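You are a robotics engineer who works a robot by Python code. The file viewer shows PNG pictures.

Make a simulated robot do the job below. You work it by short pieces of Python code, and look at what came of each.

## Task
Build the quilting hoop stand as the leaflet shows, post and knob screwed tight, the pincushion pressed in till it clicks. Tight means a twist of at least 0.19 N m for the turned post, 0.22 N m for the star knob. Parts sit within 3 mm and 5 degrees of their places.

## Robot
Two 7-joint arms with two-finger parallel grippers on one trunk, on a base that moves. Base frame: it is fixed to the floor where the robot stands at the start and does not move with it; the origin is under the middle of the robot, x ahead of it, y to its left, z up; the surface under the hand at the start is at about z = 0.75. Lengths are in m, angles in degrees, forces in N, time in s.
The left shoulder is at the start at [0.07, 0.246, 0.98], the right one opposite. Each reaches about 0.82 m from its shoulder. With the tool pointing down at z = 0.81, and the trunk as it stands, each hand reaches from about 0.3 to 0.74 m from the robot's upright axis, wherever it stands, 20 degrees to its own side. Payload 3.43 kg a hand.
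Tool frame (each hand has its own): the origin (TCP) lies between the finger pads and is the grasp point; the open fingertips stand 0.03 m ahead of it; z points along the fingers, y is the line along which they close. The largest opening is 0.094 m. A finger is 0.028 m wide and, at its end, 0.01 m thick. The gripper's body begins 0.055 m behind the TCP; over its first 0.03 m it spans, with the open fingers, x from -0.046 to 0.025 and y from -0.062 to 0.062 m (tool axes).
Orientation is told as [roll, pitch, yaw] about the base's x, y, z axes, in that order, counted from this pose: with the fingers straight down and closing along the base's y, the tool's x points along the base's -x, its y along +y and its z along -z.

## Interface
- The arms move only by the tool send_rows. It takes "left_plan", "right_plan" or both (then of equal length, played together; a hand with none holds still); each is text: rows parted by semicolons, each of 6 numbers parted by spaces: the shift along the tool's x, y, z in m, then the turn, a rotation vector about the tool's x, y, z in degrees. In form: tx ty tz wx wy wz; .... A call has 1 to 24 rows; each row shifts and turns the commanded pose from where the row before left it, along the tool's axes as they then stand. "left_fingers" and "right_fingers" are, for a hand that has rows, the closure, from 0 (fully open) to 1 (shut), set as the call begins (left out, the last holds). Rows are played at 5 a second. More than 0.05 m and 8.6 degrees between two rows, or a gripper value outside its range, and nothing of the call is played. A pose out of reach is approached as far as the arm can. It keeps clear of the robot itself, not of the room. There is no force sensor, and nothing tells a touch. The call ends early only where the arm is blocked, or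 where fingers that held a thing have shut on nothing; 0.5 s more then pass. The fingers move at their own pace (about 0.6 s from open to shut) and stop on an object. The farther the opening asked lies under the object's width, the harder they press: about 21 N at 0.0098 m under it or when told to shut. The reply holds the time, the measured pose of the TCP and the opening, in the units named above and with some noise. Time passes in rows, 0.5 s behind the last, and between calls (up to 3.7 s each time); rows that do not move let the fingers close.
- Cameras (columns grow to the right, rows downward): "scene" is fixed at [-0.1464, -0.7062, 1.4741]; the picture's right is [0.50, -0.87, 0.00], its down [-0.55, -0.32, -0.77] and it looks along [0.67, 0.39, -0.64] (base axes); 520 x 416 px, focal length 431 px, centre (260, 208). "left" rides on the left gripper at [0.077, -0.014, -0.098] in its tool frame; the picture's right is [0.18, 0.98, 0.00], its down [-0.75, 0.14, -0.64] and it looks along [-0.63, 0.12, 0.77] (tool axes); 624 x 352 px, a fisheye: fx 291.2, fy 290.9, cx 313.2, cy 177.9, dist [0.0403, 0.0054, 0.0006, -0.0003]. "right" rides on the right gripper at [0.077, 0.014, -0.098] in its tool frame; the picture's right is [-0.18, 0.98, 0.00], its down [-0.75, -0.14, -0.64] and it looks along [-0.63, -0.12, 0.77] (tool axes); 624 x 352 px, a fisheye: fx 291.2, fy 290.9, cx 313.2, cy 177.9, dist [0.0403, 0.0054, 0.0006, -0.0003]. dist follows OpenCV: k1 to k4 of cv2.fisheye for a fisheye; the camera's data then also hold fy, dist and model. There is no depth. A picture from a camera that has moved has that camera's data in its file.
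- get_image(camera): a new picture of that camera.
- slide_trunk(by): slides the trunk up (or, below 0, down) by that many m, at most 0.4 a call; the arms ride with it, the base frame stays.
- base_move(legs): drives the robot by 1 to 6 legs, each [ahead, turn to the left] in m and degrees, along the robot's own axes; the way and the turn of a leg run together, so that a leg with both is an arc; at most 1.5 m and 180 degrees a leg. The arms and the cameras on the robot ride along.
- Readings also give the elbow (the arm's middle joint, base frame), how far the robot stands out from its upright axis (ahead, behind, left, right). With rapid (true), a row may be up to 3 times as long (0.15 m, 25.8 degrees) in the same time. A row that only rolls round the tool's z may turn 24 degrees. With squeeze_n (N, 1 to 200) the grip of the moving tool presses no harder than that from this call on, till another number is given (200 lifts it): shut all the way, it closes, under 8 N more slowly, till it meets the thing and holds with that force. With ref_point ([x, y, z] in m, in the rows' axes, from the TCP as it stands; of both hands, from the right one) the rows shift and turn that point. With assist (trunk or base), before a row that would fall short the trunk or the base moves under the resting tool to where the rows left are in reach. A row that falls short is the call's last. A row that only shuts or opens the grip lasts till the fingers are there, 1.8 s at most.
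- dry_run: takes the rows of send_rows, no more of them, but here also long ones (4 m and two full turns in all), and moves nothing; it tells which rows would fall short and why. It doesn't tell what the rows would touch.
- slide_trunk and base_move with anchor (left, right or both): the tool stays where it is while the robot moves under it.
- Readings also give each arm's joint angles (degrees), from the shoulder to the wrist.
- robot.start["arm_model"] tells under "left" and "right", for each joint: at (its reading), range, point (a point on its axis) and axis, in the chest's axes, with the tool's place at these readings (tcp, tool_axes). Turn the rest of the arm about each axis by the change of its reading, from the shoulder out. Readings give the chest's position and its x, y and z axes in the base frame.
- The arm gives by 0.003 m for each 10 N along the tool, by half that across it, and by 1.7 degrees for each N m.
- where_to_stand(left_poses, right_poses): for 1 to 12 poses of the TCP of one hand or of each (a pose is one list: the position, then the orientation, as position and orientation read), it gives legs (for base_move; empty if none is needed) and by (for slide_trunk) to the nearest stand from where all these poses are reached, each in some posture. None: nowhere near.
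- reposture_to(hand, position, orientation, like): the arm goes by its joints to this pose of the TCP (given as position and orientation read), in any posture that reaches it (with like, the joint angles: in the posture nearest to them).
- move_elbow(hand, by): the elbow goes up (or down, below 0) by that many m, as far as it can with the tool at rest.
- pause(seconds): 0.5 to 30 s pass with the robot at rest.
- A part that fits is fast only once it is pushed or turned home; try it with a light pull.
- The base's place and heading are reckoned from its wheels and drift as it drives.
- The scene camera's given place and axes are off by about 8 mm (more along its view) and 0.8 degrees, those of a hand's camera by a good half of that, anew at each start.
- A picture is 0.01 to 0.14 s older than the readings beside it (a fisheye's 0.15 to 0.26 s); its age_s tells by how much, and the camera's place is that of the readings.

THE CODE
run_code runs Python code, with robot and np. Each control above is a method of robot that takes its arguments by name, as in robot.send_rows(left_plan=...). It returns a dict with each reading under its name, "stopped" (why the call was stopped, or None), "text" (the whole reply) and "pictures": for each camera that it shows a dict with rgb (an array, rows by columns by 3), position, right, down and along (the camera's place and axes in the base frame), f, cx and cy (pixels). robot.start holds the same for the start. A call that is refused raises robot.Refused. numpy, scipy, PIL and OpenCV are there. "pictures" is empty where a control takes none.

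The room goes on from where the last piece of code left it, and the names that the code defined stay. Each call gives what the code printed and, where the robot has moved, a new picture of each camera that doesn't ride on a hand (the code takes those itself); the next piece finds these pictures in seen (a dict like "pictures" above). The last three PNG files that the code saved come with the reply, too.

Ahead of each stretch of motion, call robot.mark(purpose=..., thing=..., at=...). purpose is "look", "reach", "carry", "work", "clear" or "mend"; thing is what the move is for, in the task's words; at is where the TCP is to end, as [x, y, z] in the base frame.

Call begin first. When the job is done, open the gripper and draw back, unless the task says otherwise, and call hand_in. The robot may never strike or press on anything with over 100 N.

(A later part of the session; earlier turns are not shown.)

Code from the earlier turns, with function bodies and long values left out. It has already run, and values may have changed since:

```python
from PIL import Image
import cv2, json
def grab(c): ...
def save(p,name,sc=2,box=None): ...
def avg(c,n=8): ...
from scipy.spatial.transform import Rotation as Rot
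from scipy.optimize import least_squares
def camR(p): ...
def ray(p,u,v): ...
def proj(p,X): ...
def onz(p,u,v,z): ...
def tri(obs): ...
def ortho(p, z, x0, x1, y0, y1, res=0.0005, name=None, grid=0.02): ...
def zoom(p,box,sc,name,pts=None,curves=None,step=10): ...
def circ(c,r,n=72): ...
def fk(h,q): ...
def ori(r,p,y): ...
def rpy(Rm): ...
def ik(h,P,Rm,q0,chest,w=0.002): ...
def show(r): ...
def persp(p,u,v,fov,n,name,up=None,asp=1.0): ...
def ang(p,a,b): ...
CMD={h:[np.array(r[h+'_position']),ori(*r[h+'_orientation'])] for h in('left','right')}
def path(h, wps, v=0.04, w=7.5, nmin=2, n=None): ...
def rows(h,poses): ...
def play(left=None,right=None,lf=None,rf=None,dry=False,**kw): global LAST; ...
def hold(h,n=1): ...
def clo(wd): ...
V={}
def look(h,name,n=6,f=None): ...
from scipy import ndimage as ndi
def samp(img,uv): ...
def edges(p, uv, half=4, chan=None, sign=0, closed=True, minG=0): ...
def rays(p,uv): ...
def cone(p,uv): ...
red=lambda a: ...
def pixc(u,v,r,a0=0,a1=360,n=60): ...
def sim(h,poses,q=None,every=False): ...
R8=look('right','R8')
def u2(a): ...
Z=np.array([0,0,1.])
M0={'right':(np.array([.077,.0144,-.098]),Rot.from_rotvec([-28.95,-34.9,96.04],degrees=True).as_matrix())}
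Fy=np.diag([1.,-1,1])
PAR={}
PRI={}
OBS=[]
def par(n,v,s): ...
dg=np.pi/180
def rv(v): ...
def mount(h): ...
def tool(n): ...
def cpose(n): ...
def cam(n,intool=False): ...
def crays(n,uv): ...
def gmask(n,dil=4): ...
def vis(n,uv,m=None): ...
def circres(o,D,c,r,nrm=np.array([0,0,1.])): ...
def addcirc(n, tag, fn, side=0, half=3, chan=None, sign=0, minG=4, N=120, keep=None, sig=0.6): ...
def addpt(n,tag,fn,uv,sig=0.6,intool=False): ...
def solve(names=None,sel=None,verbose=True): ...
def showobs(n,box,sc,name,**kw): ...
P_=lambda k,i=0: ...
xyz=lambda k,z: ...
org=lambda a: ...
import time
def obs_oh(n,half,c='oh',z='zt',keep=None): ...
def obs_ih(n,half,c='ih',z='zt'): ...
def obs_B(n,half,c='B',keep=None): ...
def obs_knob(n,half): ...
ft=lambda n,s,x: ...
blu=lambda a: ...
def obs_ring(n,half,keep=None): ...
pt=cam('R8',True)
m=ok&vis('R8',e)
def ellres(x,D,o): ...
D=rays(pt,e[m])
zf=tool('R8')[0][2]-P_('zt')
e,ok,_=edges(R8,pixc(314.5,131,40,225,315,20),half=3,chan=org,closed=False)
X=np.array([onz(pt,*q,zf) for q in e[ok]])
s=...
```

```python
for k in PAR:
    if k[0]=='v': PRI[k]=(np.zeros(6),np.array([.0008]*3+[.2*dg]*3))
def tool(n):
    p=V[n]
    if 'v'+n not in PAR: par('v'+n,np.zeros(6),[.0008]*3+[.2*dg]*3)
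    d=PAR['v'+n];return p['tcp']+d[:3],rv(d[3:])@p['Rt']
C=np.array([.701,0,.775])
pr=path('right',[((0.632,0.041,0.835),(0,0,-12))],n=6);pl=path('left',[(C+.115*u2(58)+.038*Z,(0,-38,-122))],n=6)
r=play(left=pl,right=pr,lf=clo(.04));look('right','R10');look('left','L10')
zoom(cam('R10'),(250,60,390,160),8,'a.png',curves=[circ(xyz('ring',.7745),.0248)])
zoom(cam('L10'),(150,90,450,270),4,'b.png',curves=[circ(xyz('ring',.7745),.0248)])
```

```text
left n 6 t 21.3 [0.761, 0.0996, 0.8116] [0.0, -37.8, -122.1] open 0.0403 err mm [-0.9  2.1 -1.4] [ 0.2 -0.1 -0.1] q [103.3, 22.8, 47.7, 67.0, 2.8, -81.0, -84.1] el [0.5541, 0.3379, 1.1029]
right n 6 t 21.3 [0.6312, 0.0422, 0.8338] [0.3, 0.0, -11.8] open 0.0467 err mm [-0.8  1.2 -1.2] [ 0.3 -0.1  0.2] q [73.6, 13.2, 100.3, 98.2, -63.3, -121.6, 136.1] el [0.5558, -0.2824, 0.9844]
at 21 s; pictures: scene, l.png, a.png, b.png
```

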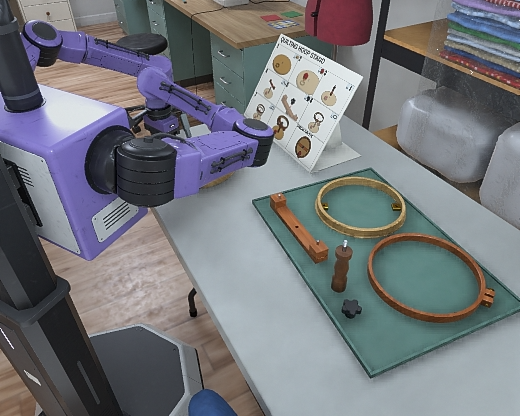

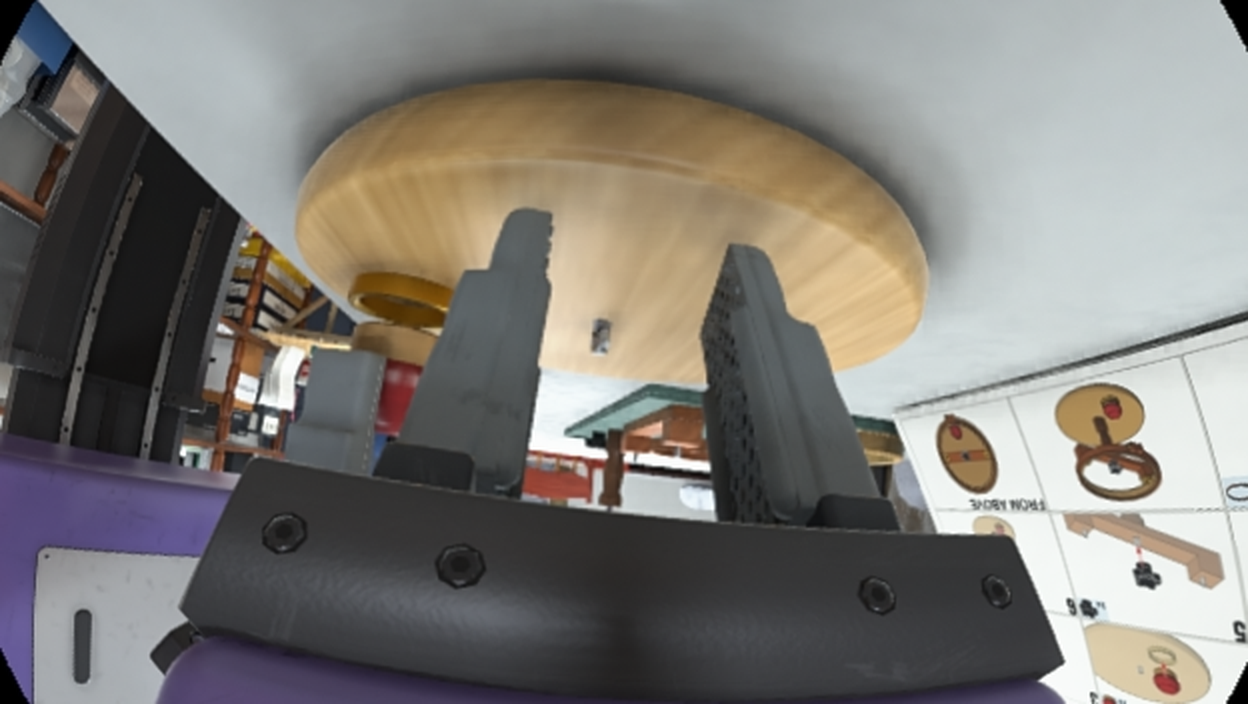

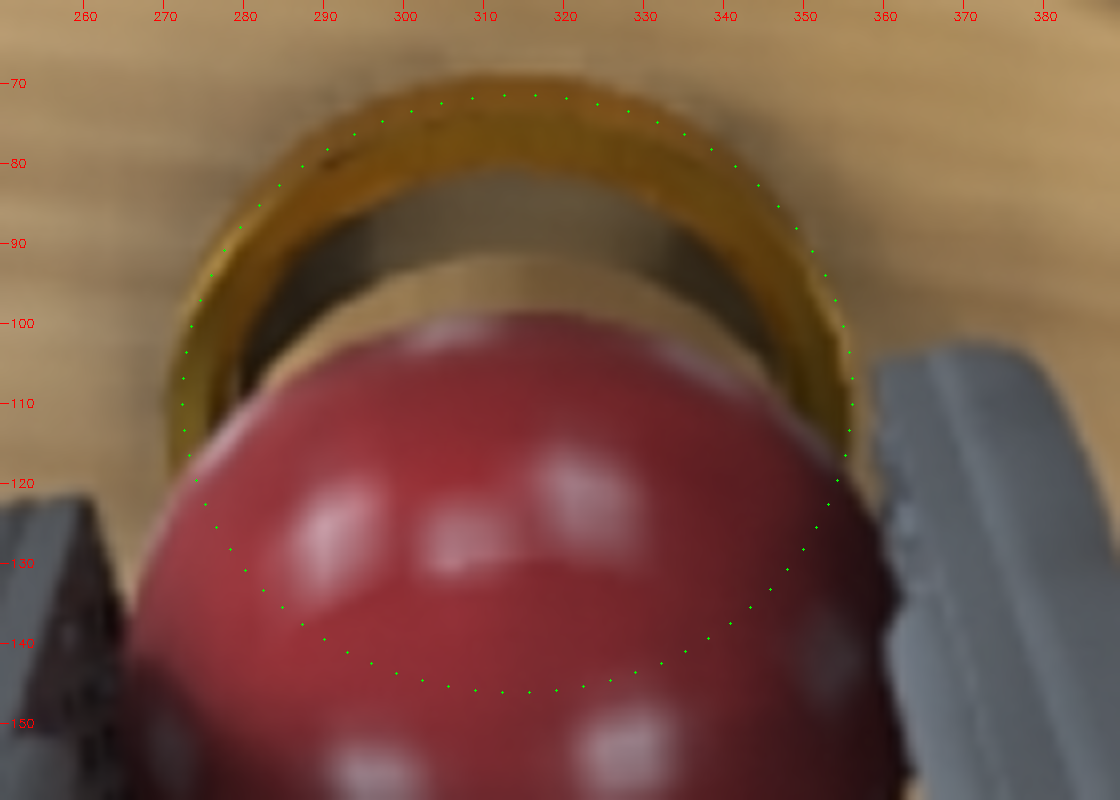

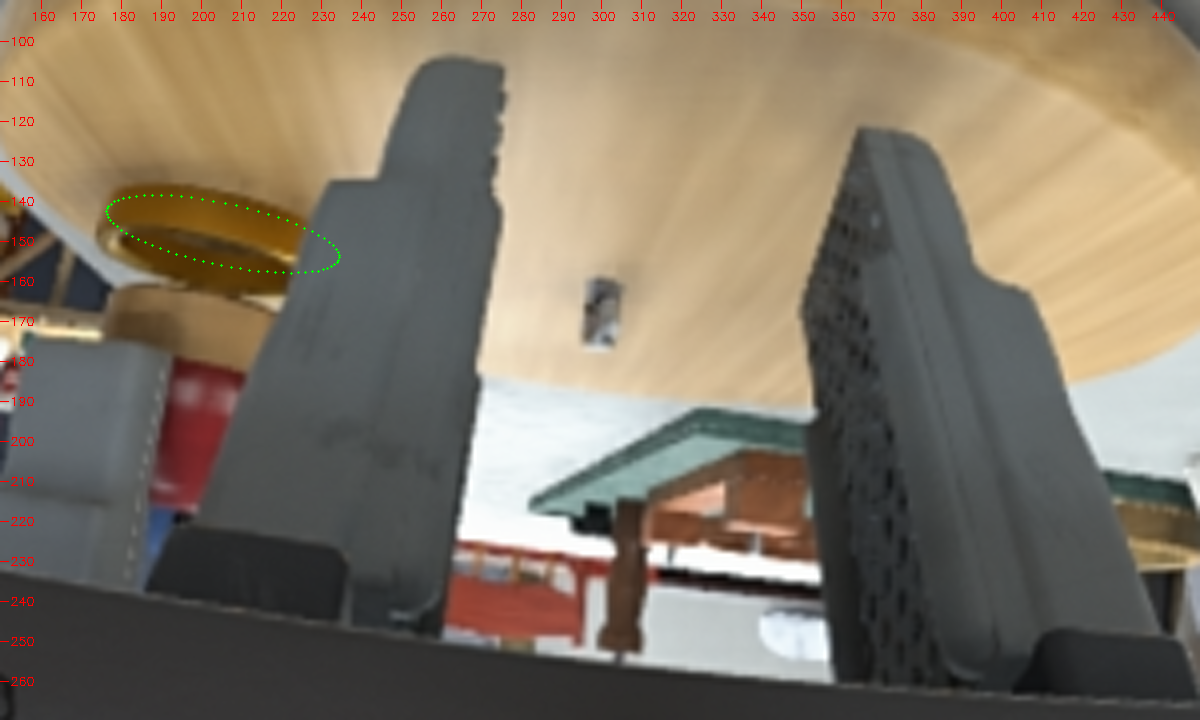

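```python
addpt('L10','studt',lambda:xyz('B',P_('zb')+P_('sth')),(299.3,176.6));addpt('L10','studb',lambda:xyz('B',P_('zb')),(300.5,160.2))
for half in(4,2.5):
    obs_ring('R10',half,lambda uv,X:uv[:,1]<106);obs_ring('L10',half,lambda uv,X:uv[:,1]<158)
    OBS[:]=[o for o in OBS if not(o['n'][0]=='L' and o['tag'] in('r_it','r_ib'))]
    obs_B('R10',half);obs_B('L10',half)
    solve(verbose=['mright','mleft','zt','ring','ringd','zb','sth','B','vR9','vL9','vR10','vL10'] if half<3 else False)
P,Q=tool('R10');ft_=P+Q@[-.0015,0,.0456];print('foot',ft_,'ring-foot',PAR['ring']-ft_[:2])
zoom(cam('L10'),(160,120,240,200),12,'a.png',curves=[circ(xyz('ring',P_('zb')),.0248),circ(ft_,.0195)])
P,Q=tool('L10');print('left tip',P+Q@[.014,.025,.03],P+Q@[.014,-.025,.03])
```

```text
mright [-0.8 -0.8  2.2 -3.5  1.  -0.9] +- [0.5 0.3 0.8 1.5 1.6 1.9]
mleft [-3.7 -1.8  5.9 -3.5  8.4 -5.6] +- [0.6 0.7 0.8 2.8 2.7 3.3]
zt [756.4] +- [0.9]
B [700.8  -0.6 770. ] +- [0.5 0.5 0.8]
ring [631.5  42.6] +- [0.5 0.5]
ringd [20.1 24.7  6.5] +- [0.1 0.1 0.3]
vR9 [-0.3 -0.9 -0.6 -9.5 -0.9  0.5] +- [0.5 0.5 0.5 1.6 2.1 2.1]
vL9 [-0.5  0.9 -0.4  0.4  3.1 -1.6] +- [0.6 0.5 0.6 2.5 2.5 3. ]
zb [772.5] +- [0.7]
sth [13.5] +- [0.4]
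vR10 [-0.   0.2  1.3 -2.8 -2.4 -1. ] +- [0.5 0.5 0.5 2.5 2.9 2.7]
vL10 [ 0.2 -0.3  1.2  6.5 -2.7  1.6] +- [0.6 0.6 0.5 2.5 2.3 3.1]
L9.f-11:1/1.4 R9.r_ot:9/0.8 L9.r_ot:10/0.7 R2.r_ot:14/0.6 R2.r_it:24/0.9 L10.studb:1/0.9 R10.r_it:15/0.9 L10.r_ot:10/1.7 R10.B_b:25/0.6
foot [0.6328 0.0422 0.7895] ring-foot [-0.0013  0.0003]
left tip [0.7786 0.0801 0.7804] [0.7362 0.1066 0.7805]
at 21 s; pictures: a.png
```

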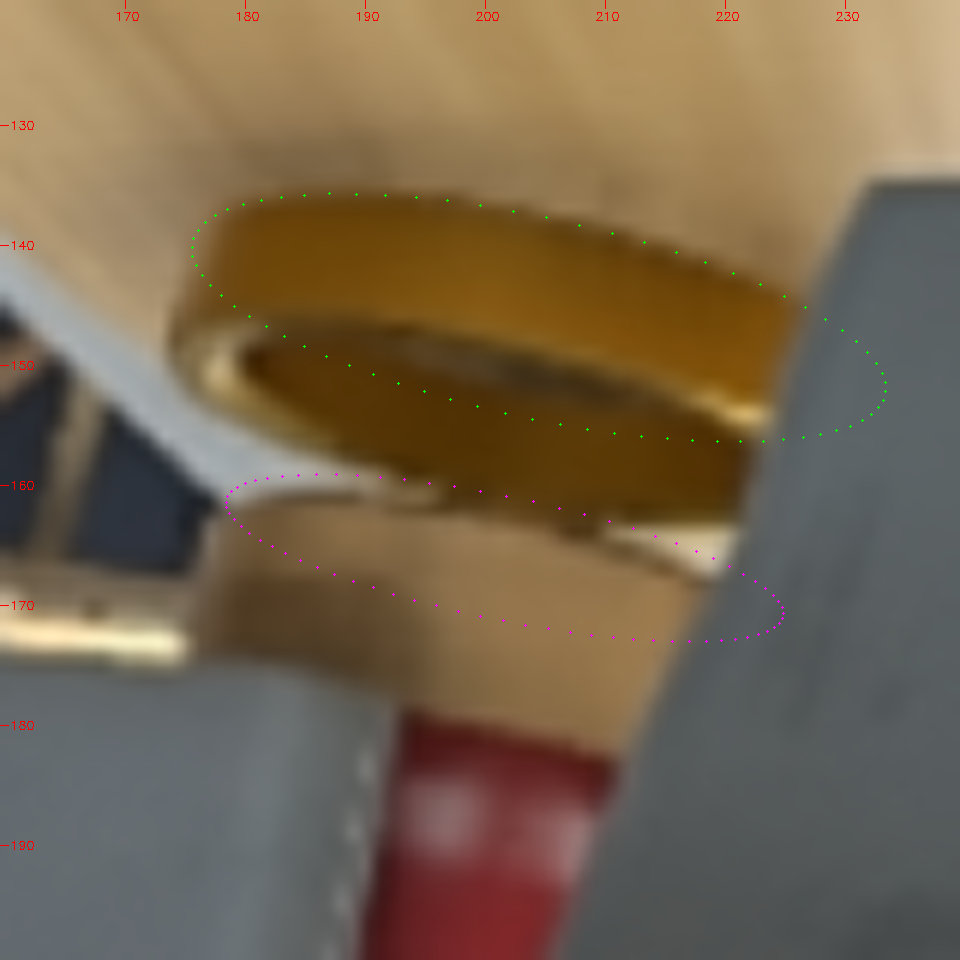

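```python
def rel(h,d,e=None,**kw): return path(h,[(CMD[h][0]+np.array(d),rpy(CMD[h][1]) if e is None else e)],**kw)
r=play(left=rel('left',[0,0,-.010],n=4),right=path('right',[((0.6311,0.0412,0.829),(0,0,-12)),((0.6311,0.0412,0.8195),(0,0,-12))],n=4));look('right','R11');look('left','L11')
zoom(cam('R11'),(250,60,390,200),7,'a.png');zoom(cam('L11'),(160,120,240,200),10,'b.png')
```

```text
left n 4 t 22.5 [0.7608, 0.0976, 0.8066] [0.1, -37.9, -122.1] open 0.0403 err mm [-1.1  0.1  3.6] [ 0.  -0.1 -0. ] q [102.3, 22.5, 47.7, 66.2, 2.8, -80.8, -84.8] el [0.5541, 0.336, 1.0973]
right n 4 t 22.5 [0.6309, 0.0434, 0.8189] [0.3, -0.1, -11.8] open 0.0467 err mm [-0.2  2.2 -0.6] [ 0.3 -0.2  0.2] q [72.0, 13.3, 99.3, 97.9, -66.1, -119.7, 134.7] el [0.5572, -0.2846, 0.9784]
at 22 s; pictures: scene, l.png, a.png, b.png
```

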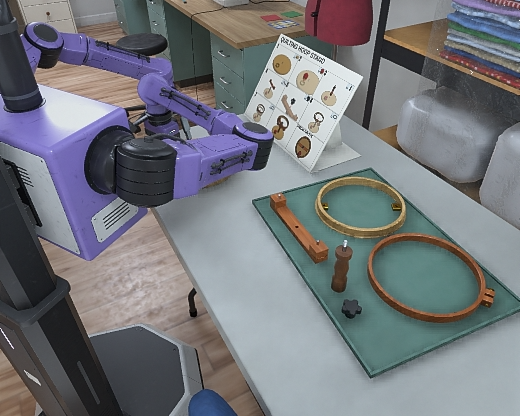

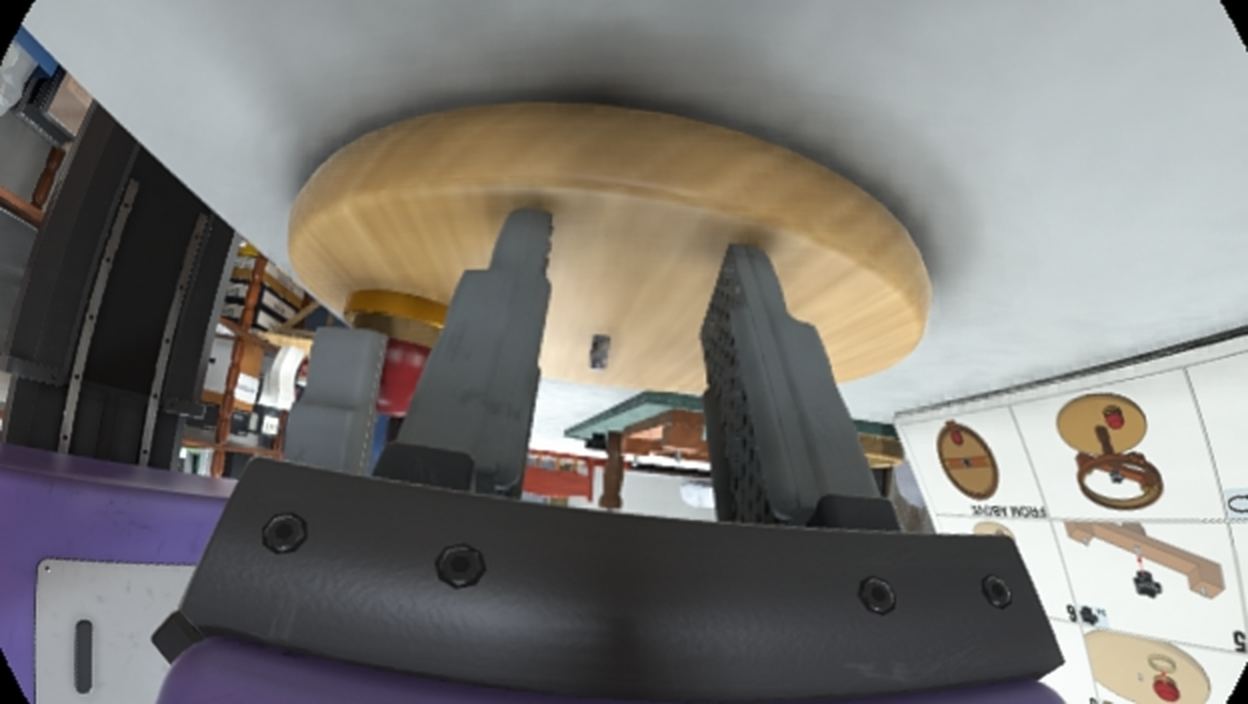

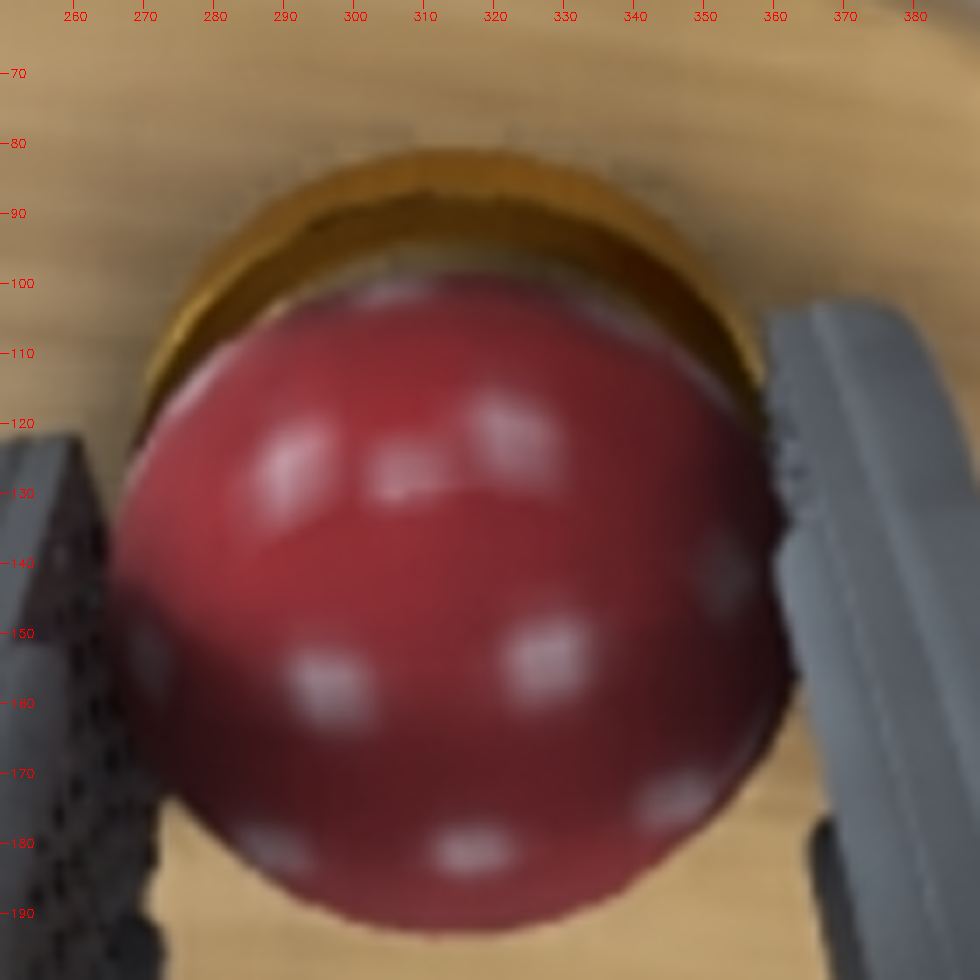

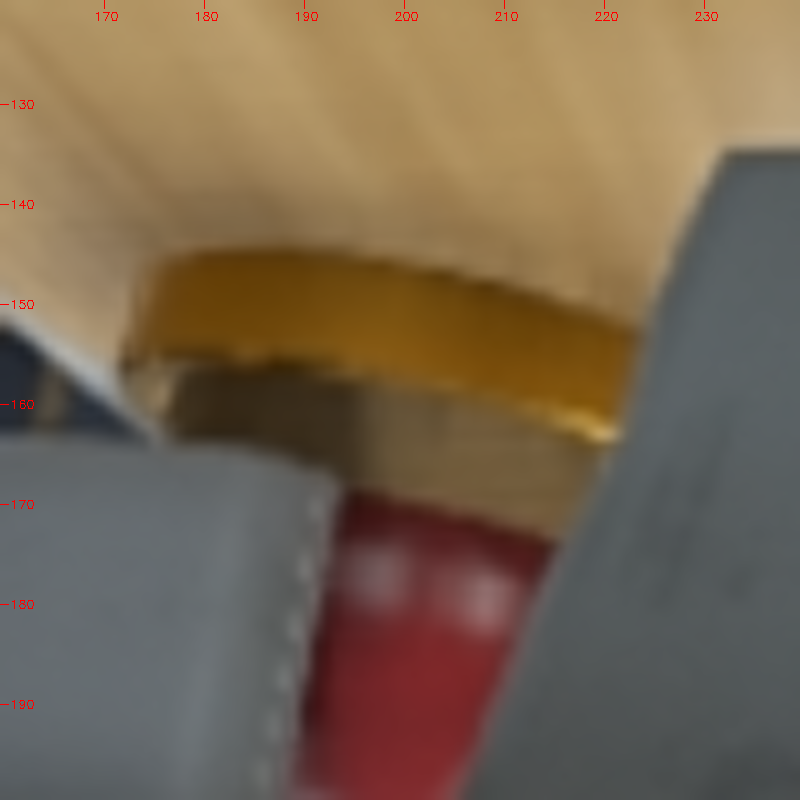

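```python
robot.mark(purpose='work',thing='pincushion',at=[0.631,0.043,0.8165])
r=play(right=path('right',[((0.6311,0.0412,0.809),(0,0,-12))],n=4));look('right','R12');look('left','L12')
zoom(cam('R12'),(250,60,390,200),7,'a.png');zoom(cam('L12'),(160,120,240,200),10,'b.png')
```

```text
right n 4 t 23.6 [0.6306, 0.042, 0.8186] [0.1, -0.2, -11.8] open 0.0467 err mm [-0.5  0.8  9.6] [ 0.1 -0.2  0.2] q [71.4, 12.9, 99.6, 97.3, -66.4, -120.3, 134.6] el [0.5551, -0.2833, 0.9748]
at 24 s; pictures: scene, l.png, a.png, b.png
```

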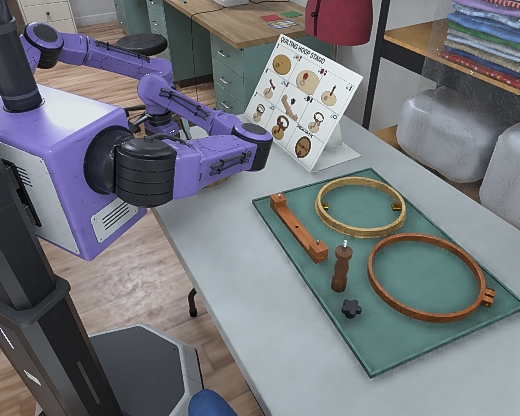

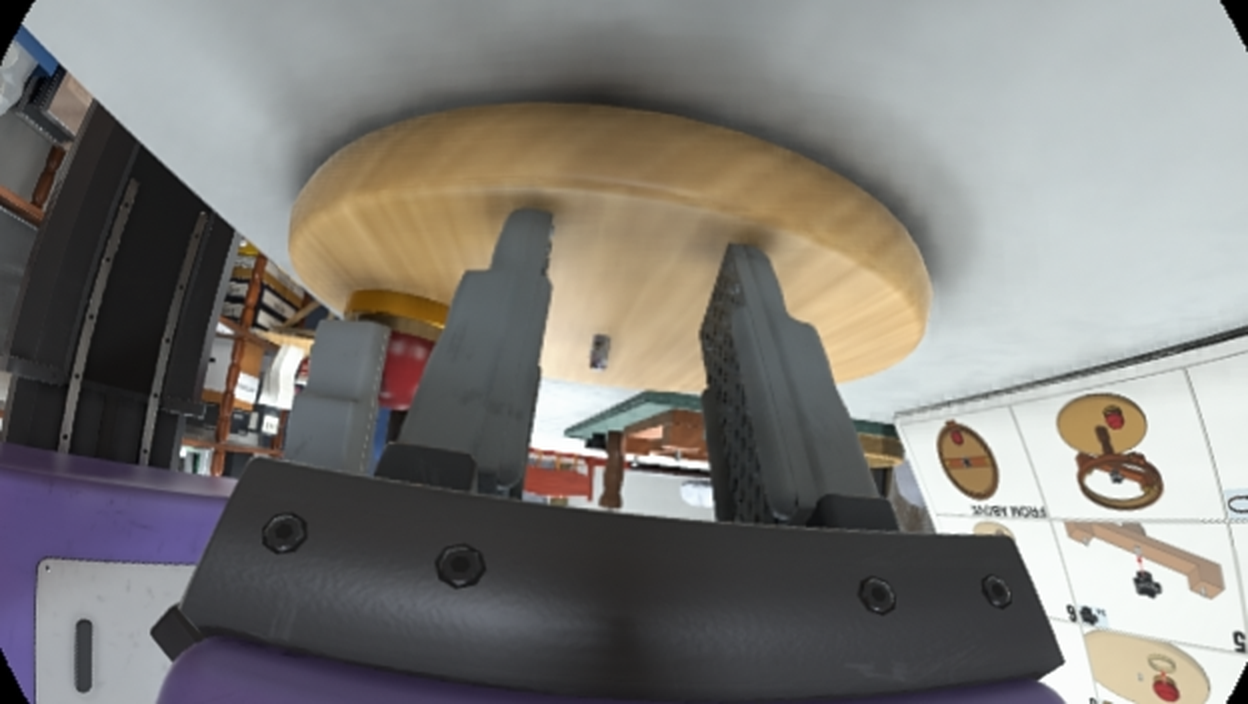

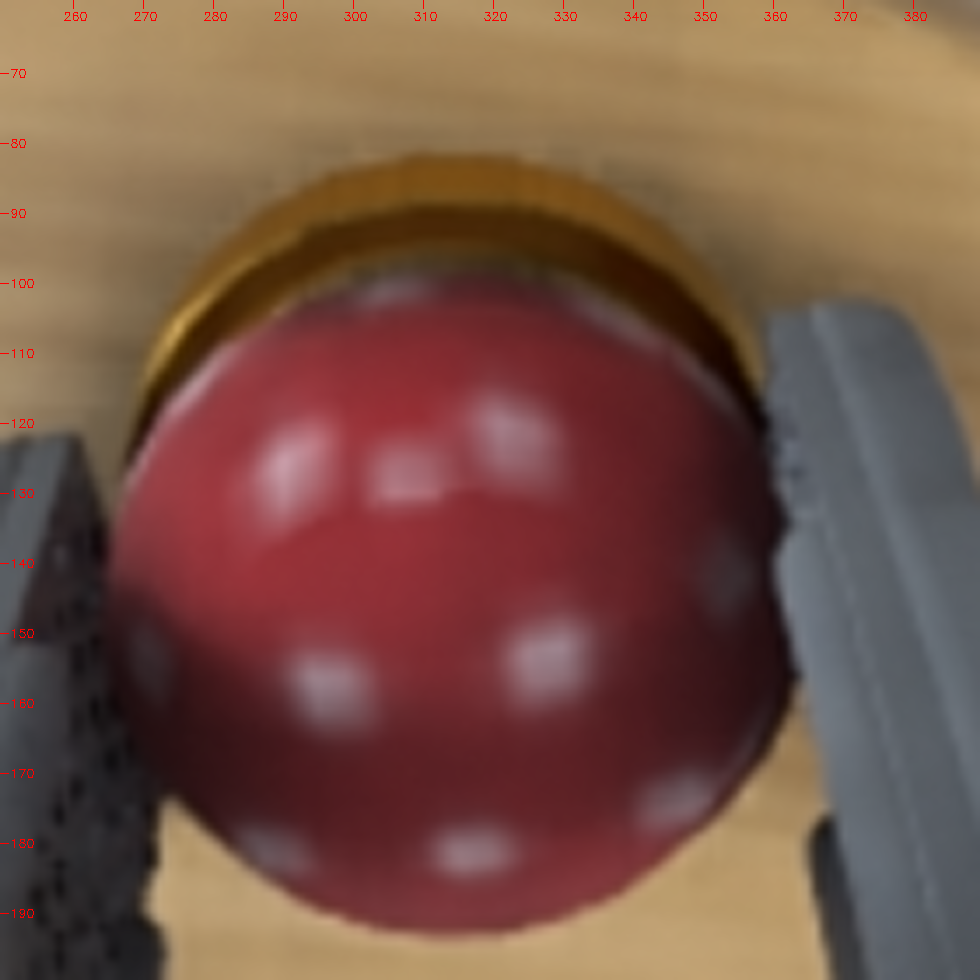

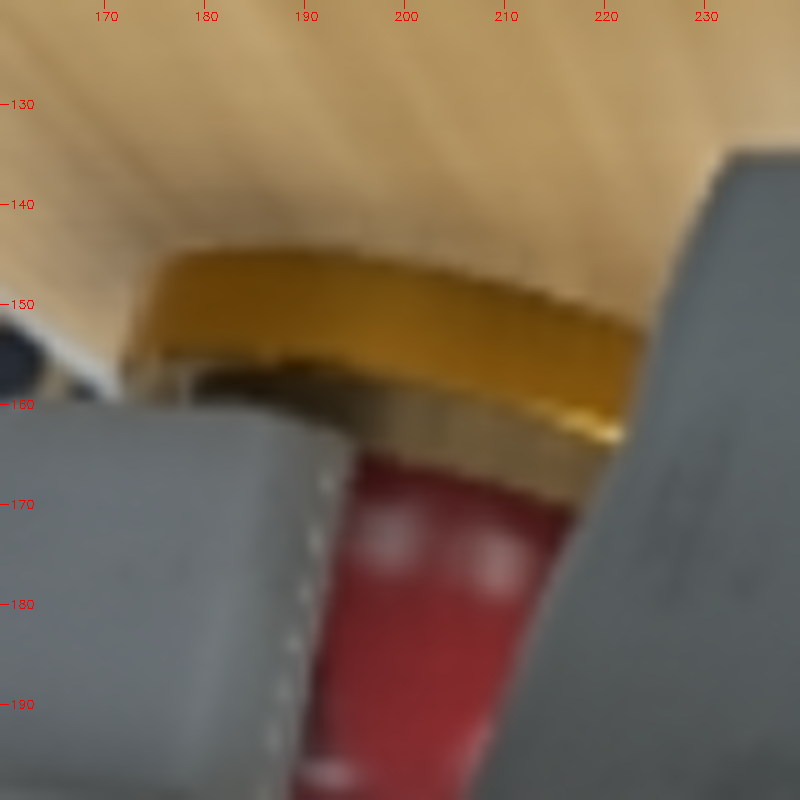

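```python
r=play(right=path('right',[((0.6311,0.0412,0.820),(0,0,-12))],n=3));look('right','R13');look('left','L13')
def strip(names,box,sc,name):
    ims=[]
    for n in names: zoom(V[n],box,sc,'/tmp/t.bmp');ims.append(np.array(Image.open('/tmp/t.bmp')))
    Image.fromarray(np.hstack(ims)).save(name)
strip(['L11','L12','L13'],(165,135,230,200),8,'a.png');strip(['R11','R12','R13'],(260,70,370,200),4,'b.png')
```

```text
right n 3 t 24.5 [0.6306, 0.0419, 0.8186] [0.1, -0.2, -11.8] open 0.0467 err mm [-0.5  0.7 -1.4] [ 0.1 -0.2  0.2] q [71.8, 13.1, 99.4, 97.7, -66.2, -120.0, 134.8] el [0.5547, -0.2854, 0.9751]
at 25 s; pictures: scene, l.png, a.png, b.png
```

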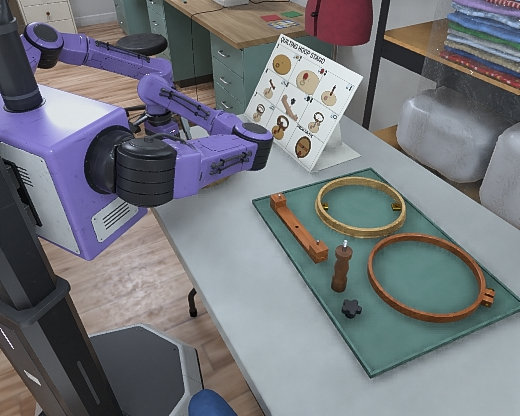

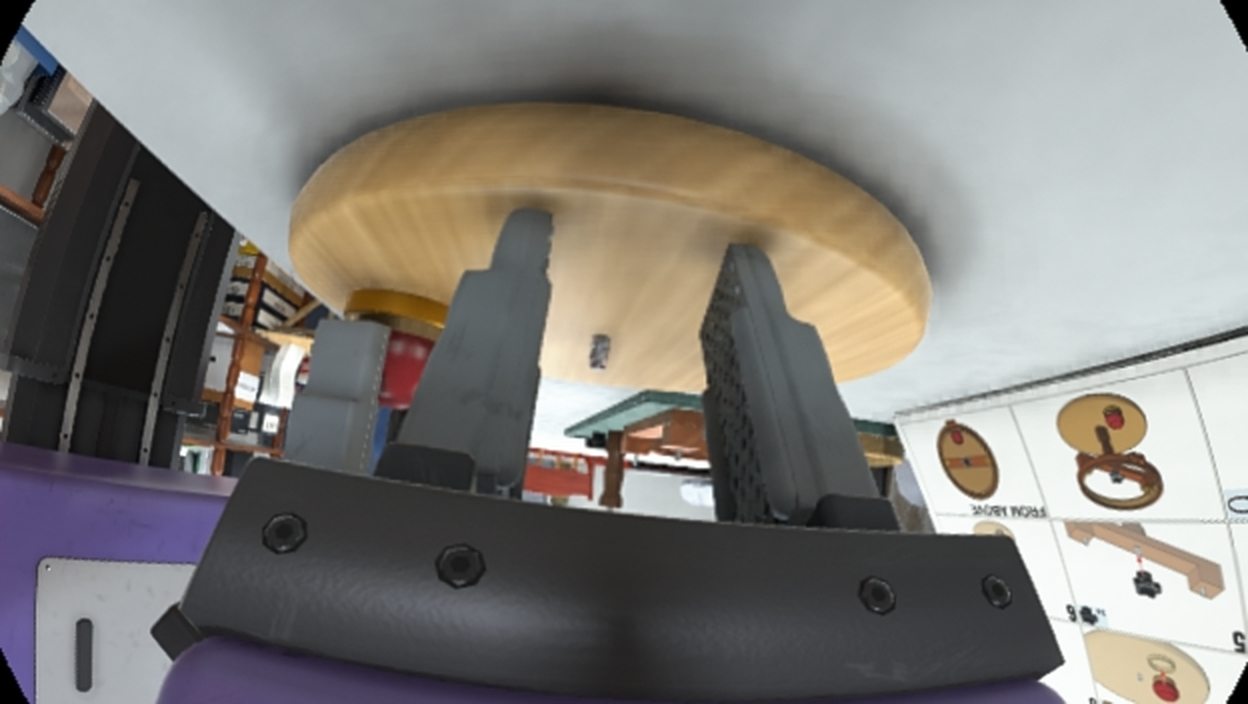

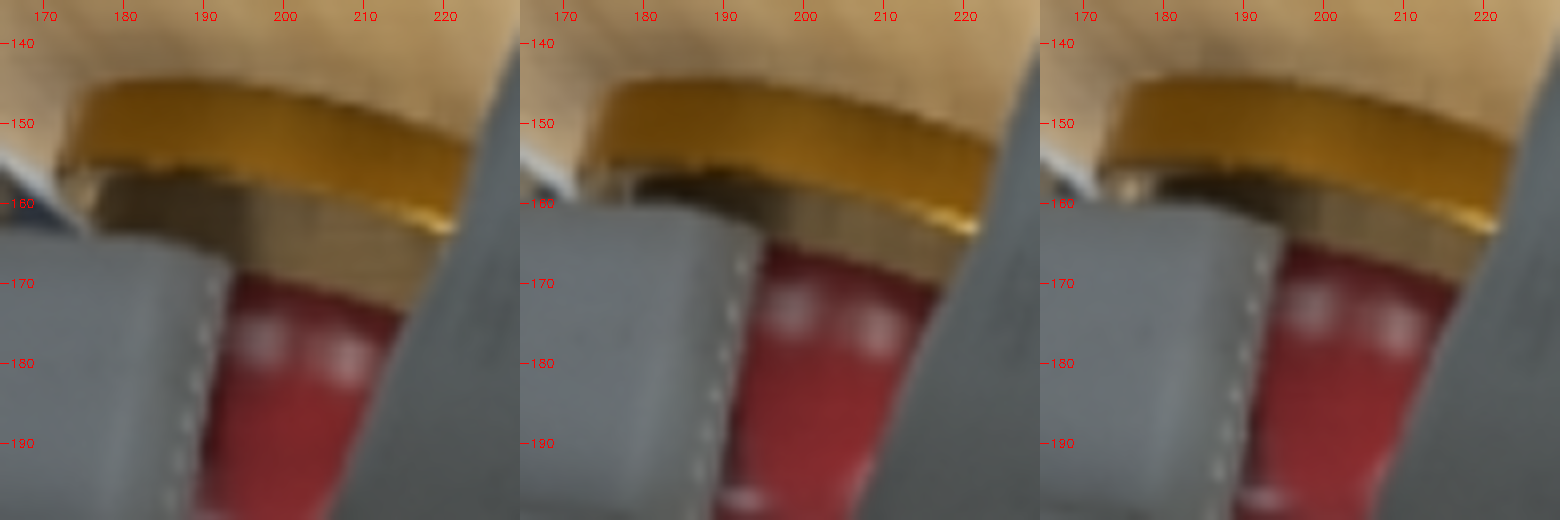

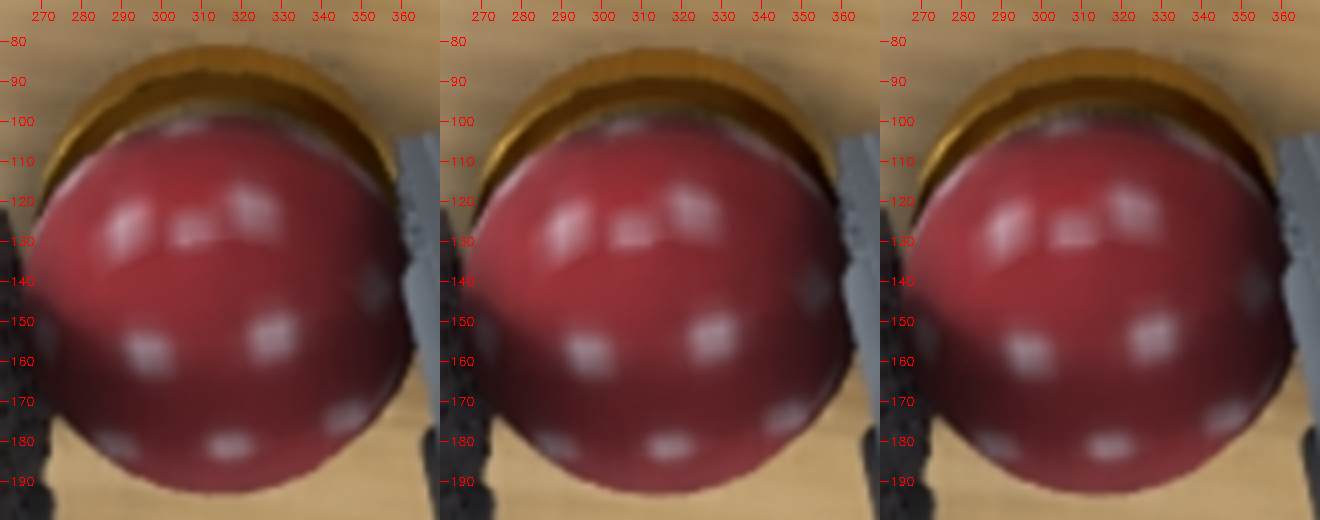

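```python
robot.mark(purpose='clear',thing='pincushion',at=[0.631,0.041,0.90])
r=play(right=hold('right',2)+path('right',[((0.631,0.038,0.895),(0,0,0))]),rf=clo(.075));look('right','R14',f='a.png');look('left','L14')
pr=path('right',[((0.59,-0.2,0.955),(0,0,60)),((0.454,-0.556,0.94),(0,0,150))])
sim('right',pr);play(right=pr,dry=True)
```

```text
right n 6 t 26.5 [0.6291, 0.0371, 0.8953] [0.2, 0.0, -0.1] open 0.0746 err mm [-1.9 -0.9  0.3] [ 0.2 -0.  -0.1] q [80.4, 13.2, 103.1, 99.0, -52.1, -127.6, 129.4] el [0.5677, -0.2858, 1.0159]
end [  85.  128.  105.  121.  -40. -121. -114.] 0.0 [ 0.1277 -0.4935  1.081 ]
22 every row is in reach
at 27 s; pictures: scene, a.png, l.png
```

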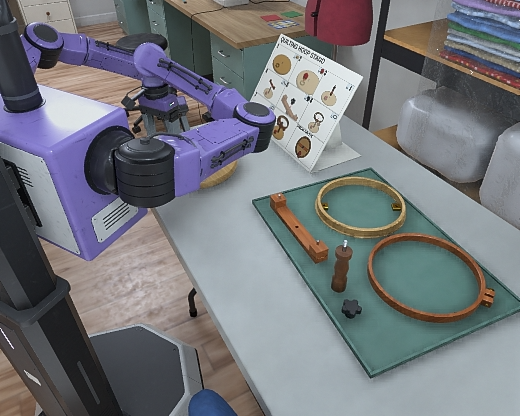

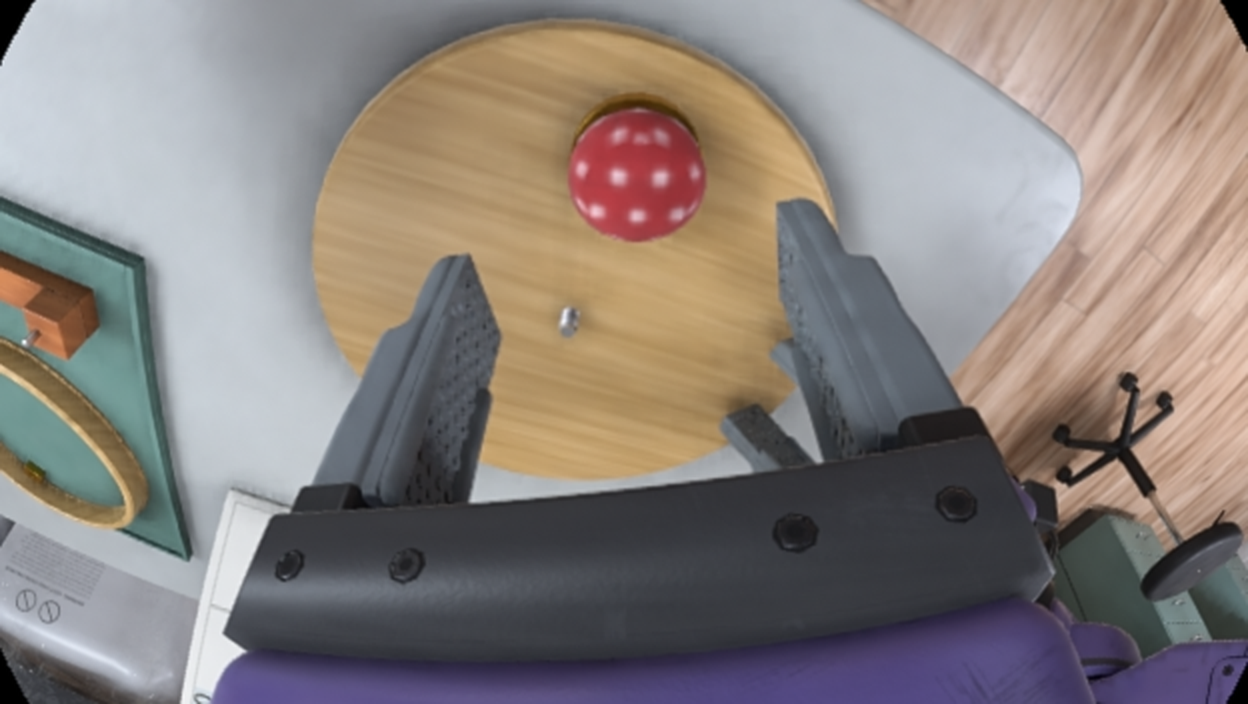

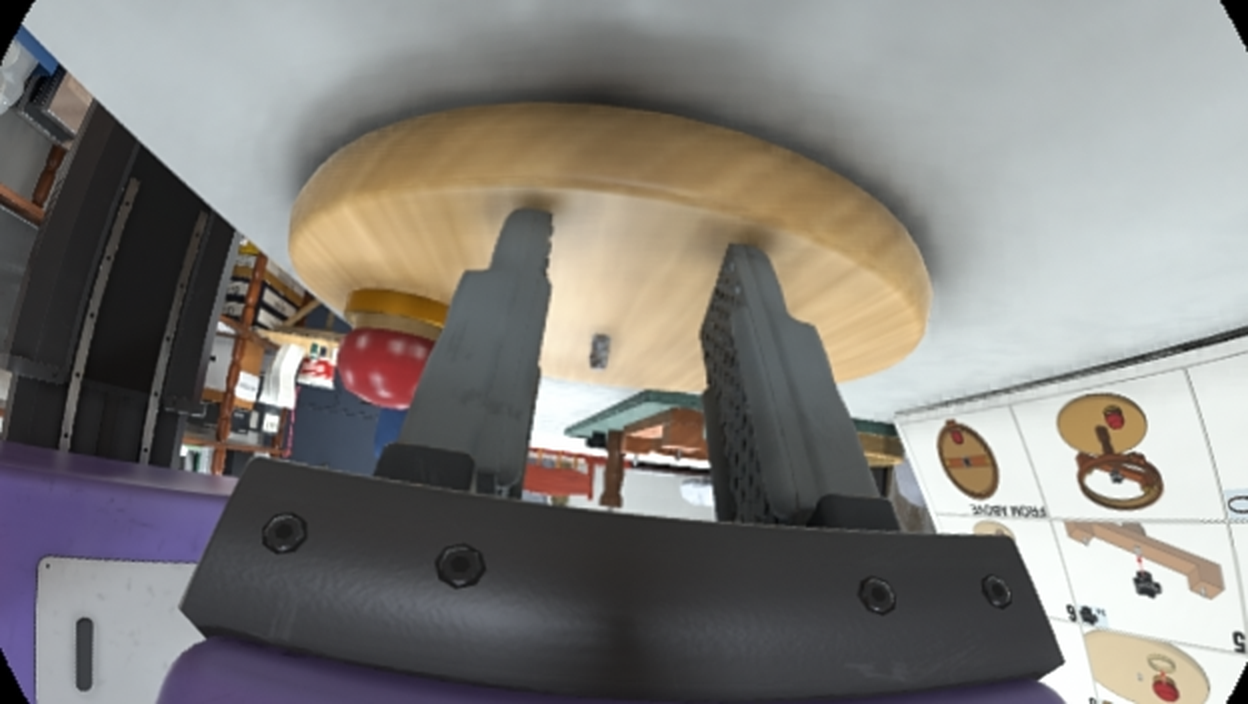

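```python
robot.mark(purpose='reach',thing='turned post',at=[0.454,-0.556,0.857])
pr=path('right',[((0.59,-0.2,0.955),(0,0,68)),((0.454,-0.556,0.94),(0,0,170))],w=8)
r=play(right=pr);look('right','R15')
zoom(V['R14'],(260,140,310,185),14,'a.png',pts=[])
```

```text
right n 23 t 32.2 [0.4523, -0.5562, 0.9387] [-0.1, 0.0, 169.9] open 0.0746 err mm [-1.7 -0.2 -1.3] [ 0.1 -0.  -0.1] q [94.3, 126.6, 99.8, 121.0, -39.0, -128.8, -129.1] el [0.1305, -0.496, 1.0576]
at 32 s; pictures: scene, r.png, a.png
```

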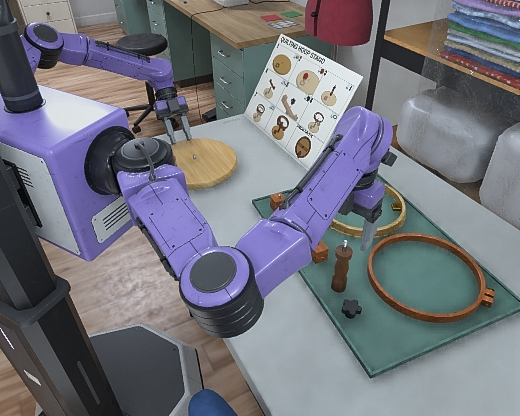

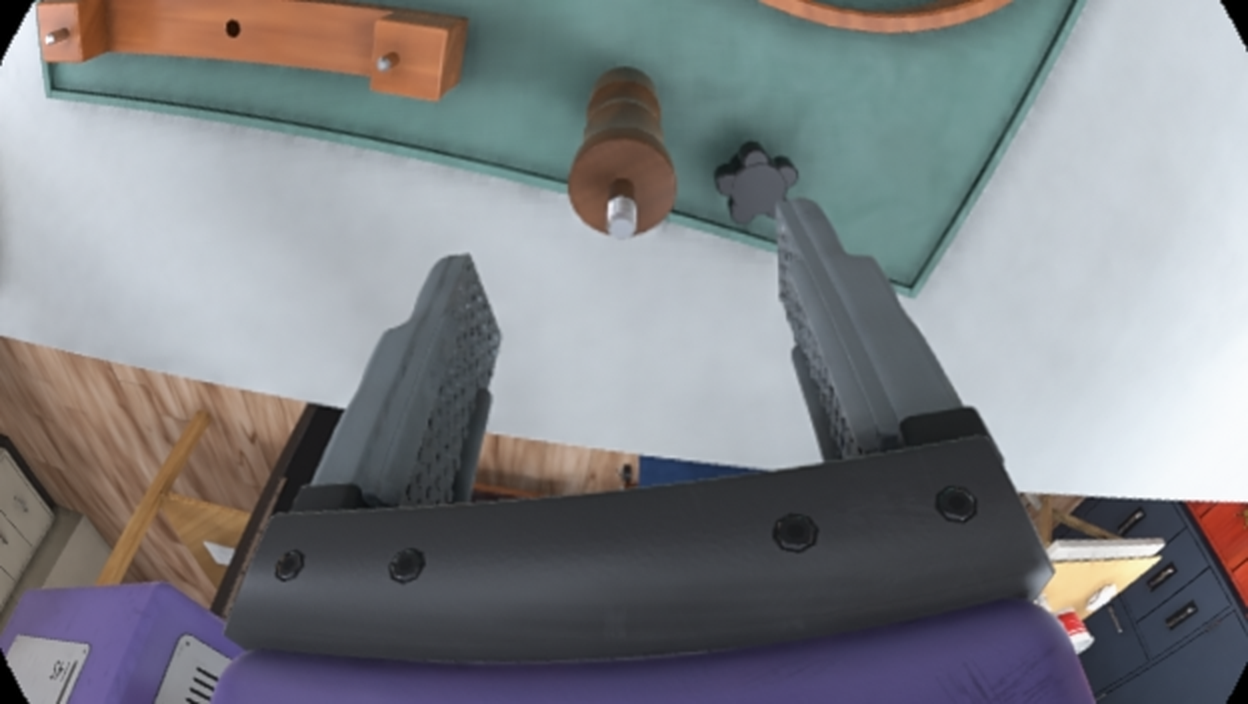

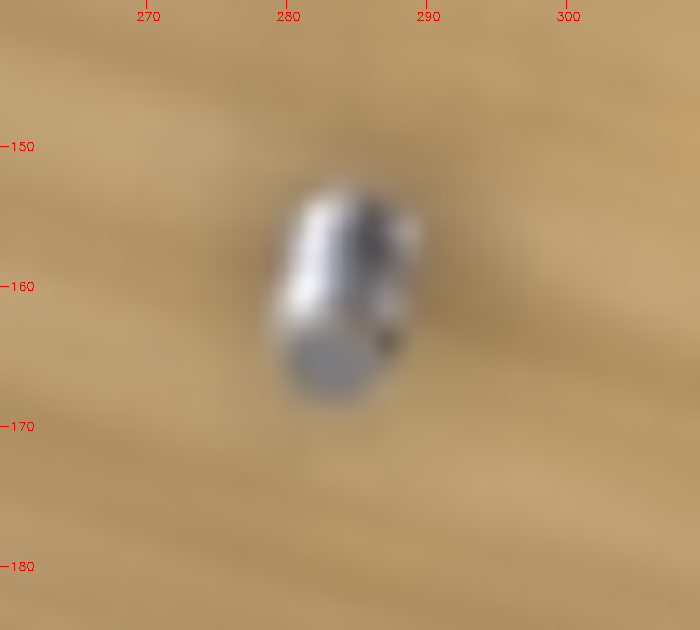

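```python
zoom(cam('R15'),(270,20,410,130),8,'a.png',curves=[circ([.4545,-.556,.867],.017)])
zoom(V['R15'],(10,0,250,70),6,'b.png')
zoom(cam('R9'),(0,130,150,310),7,'c.png',curves=[circ(xyz('ih',P_('zt')+P_('ihd',2)),P_('ihd',1)),circ(xyz('ih',P_('zt')+P_('ihd',2)),P_('ihd',0)),circ(xyz('ih',P_('zt')),P_('ihd',0))])
```

```text
at 32 s; pictures: a.png, b.png, c.png
```

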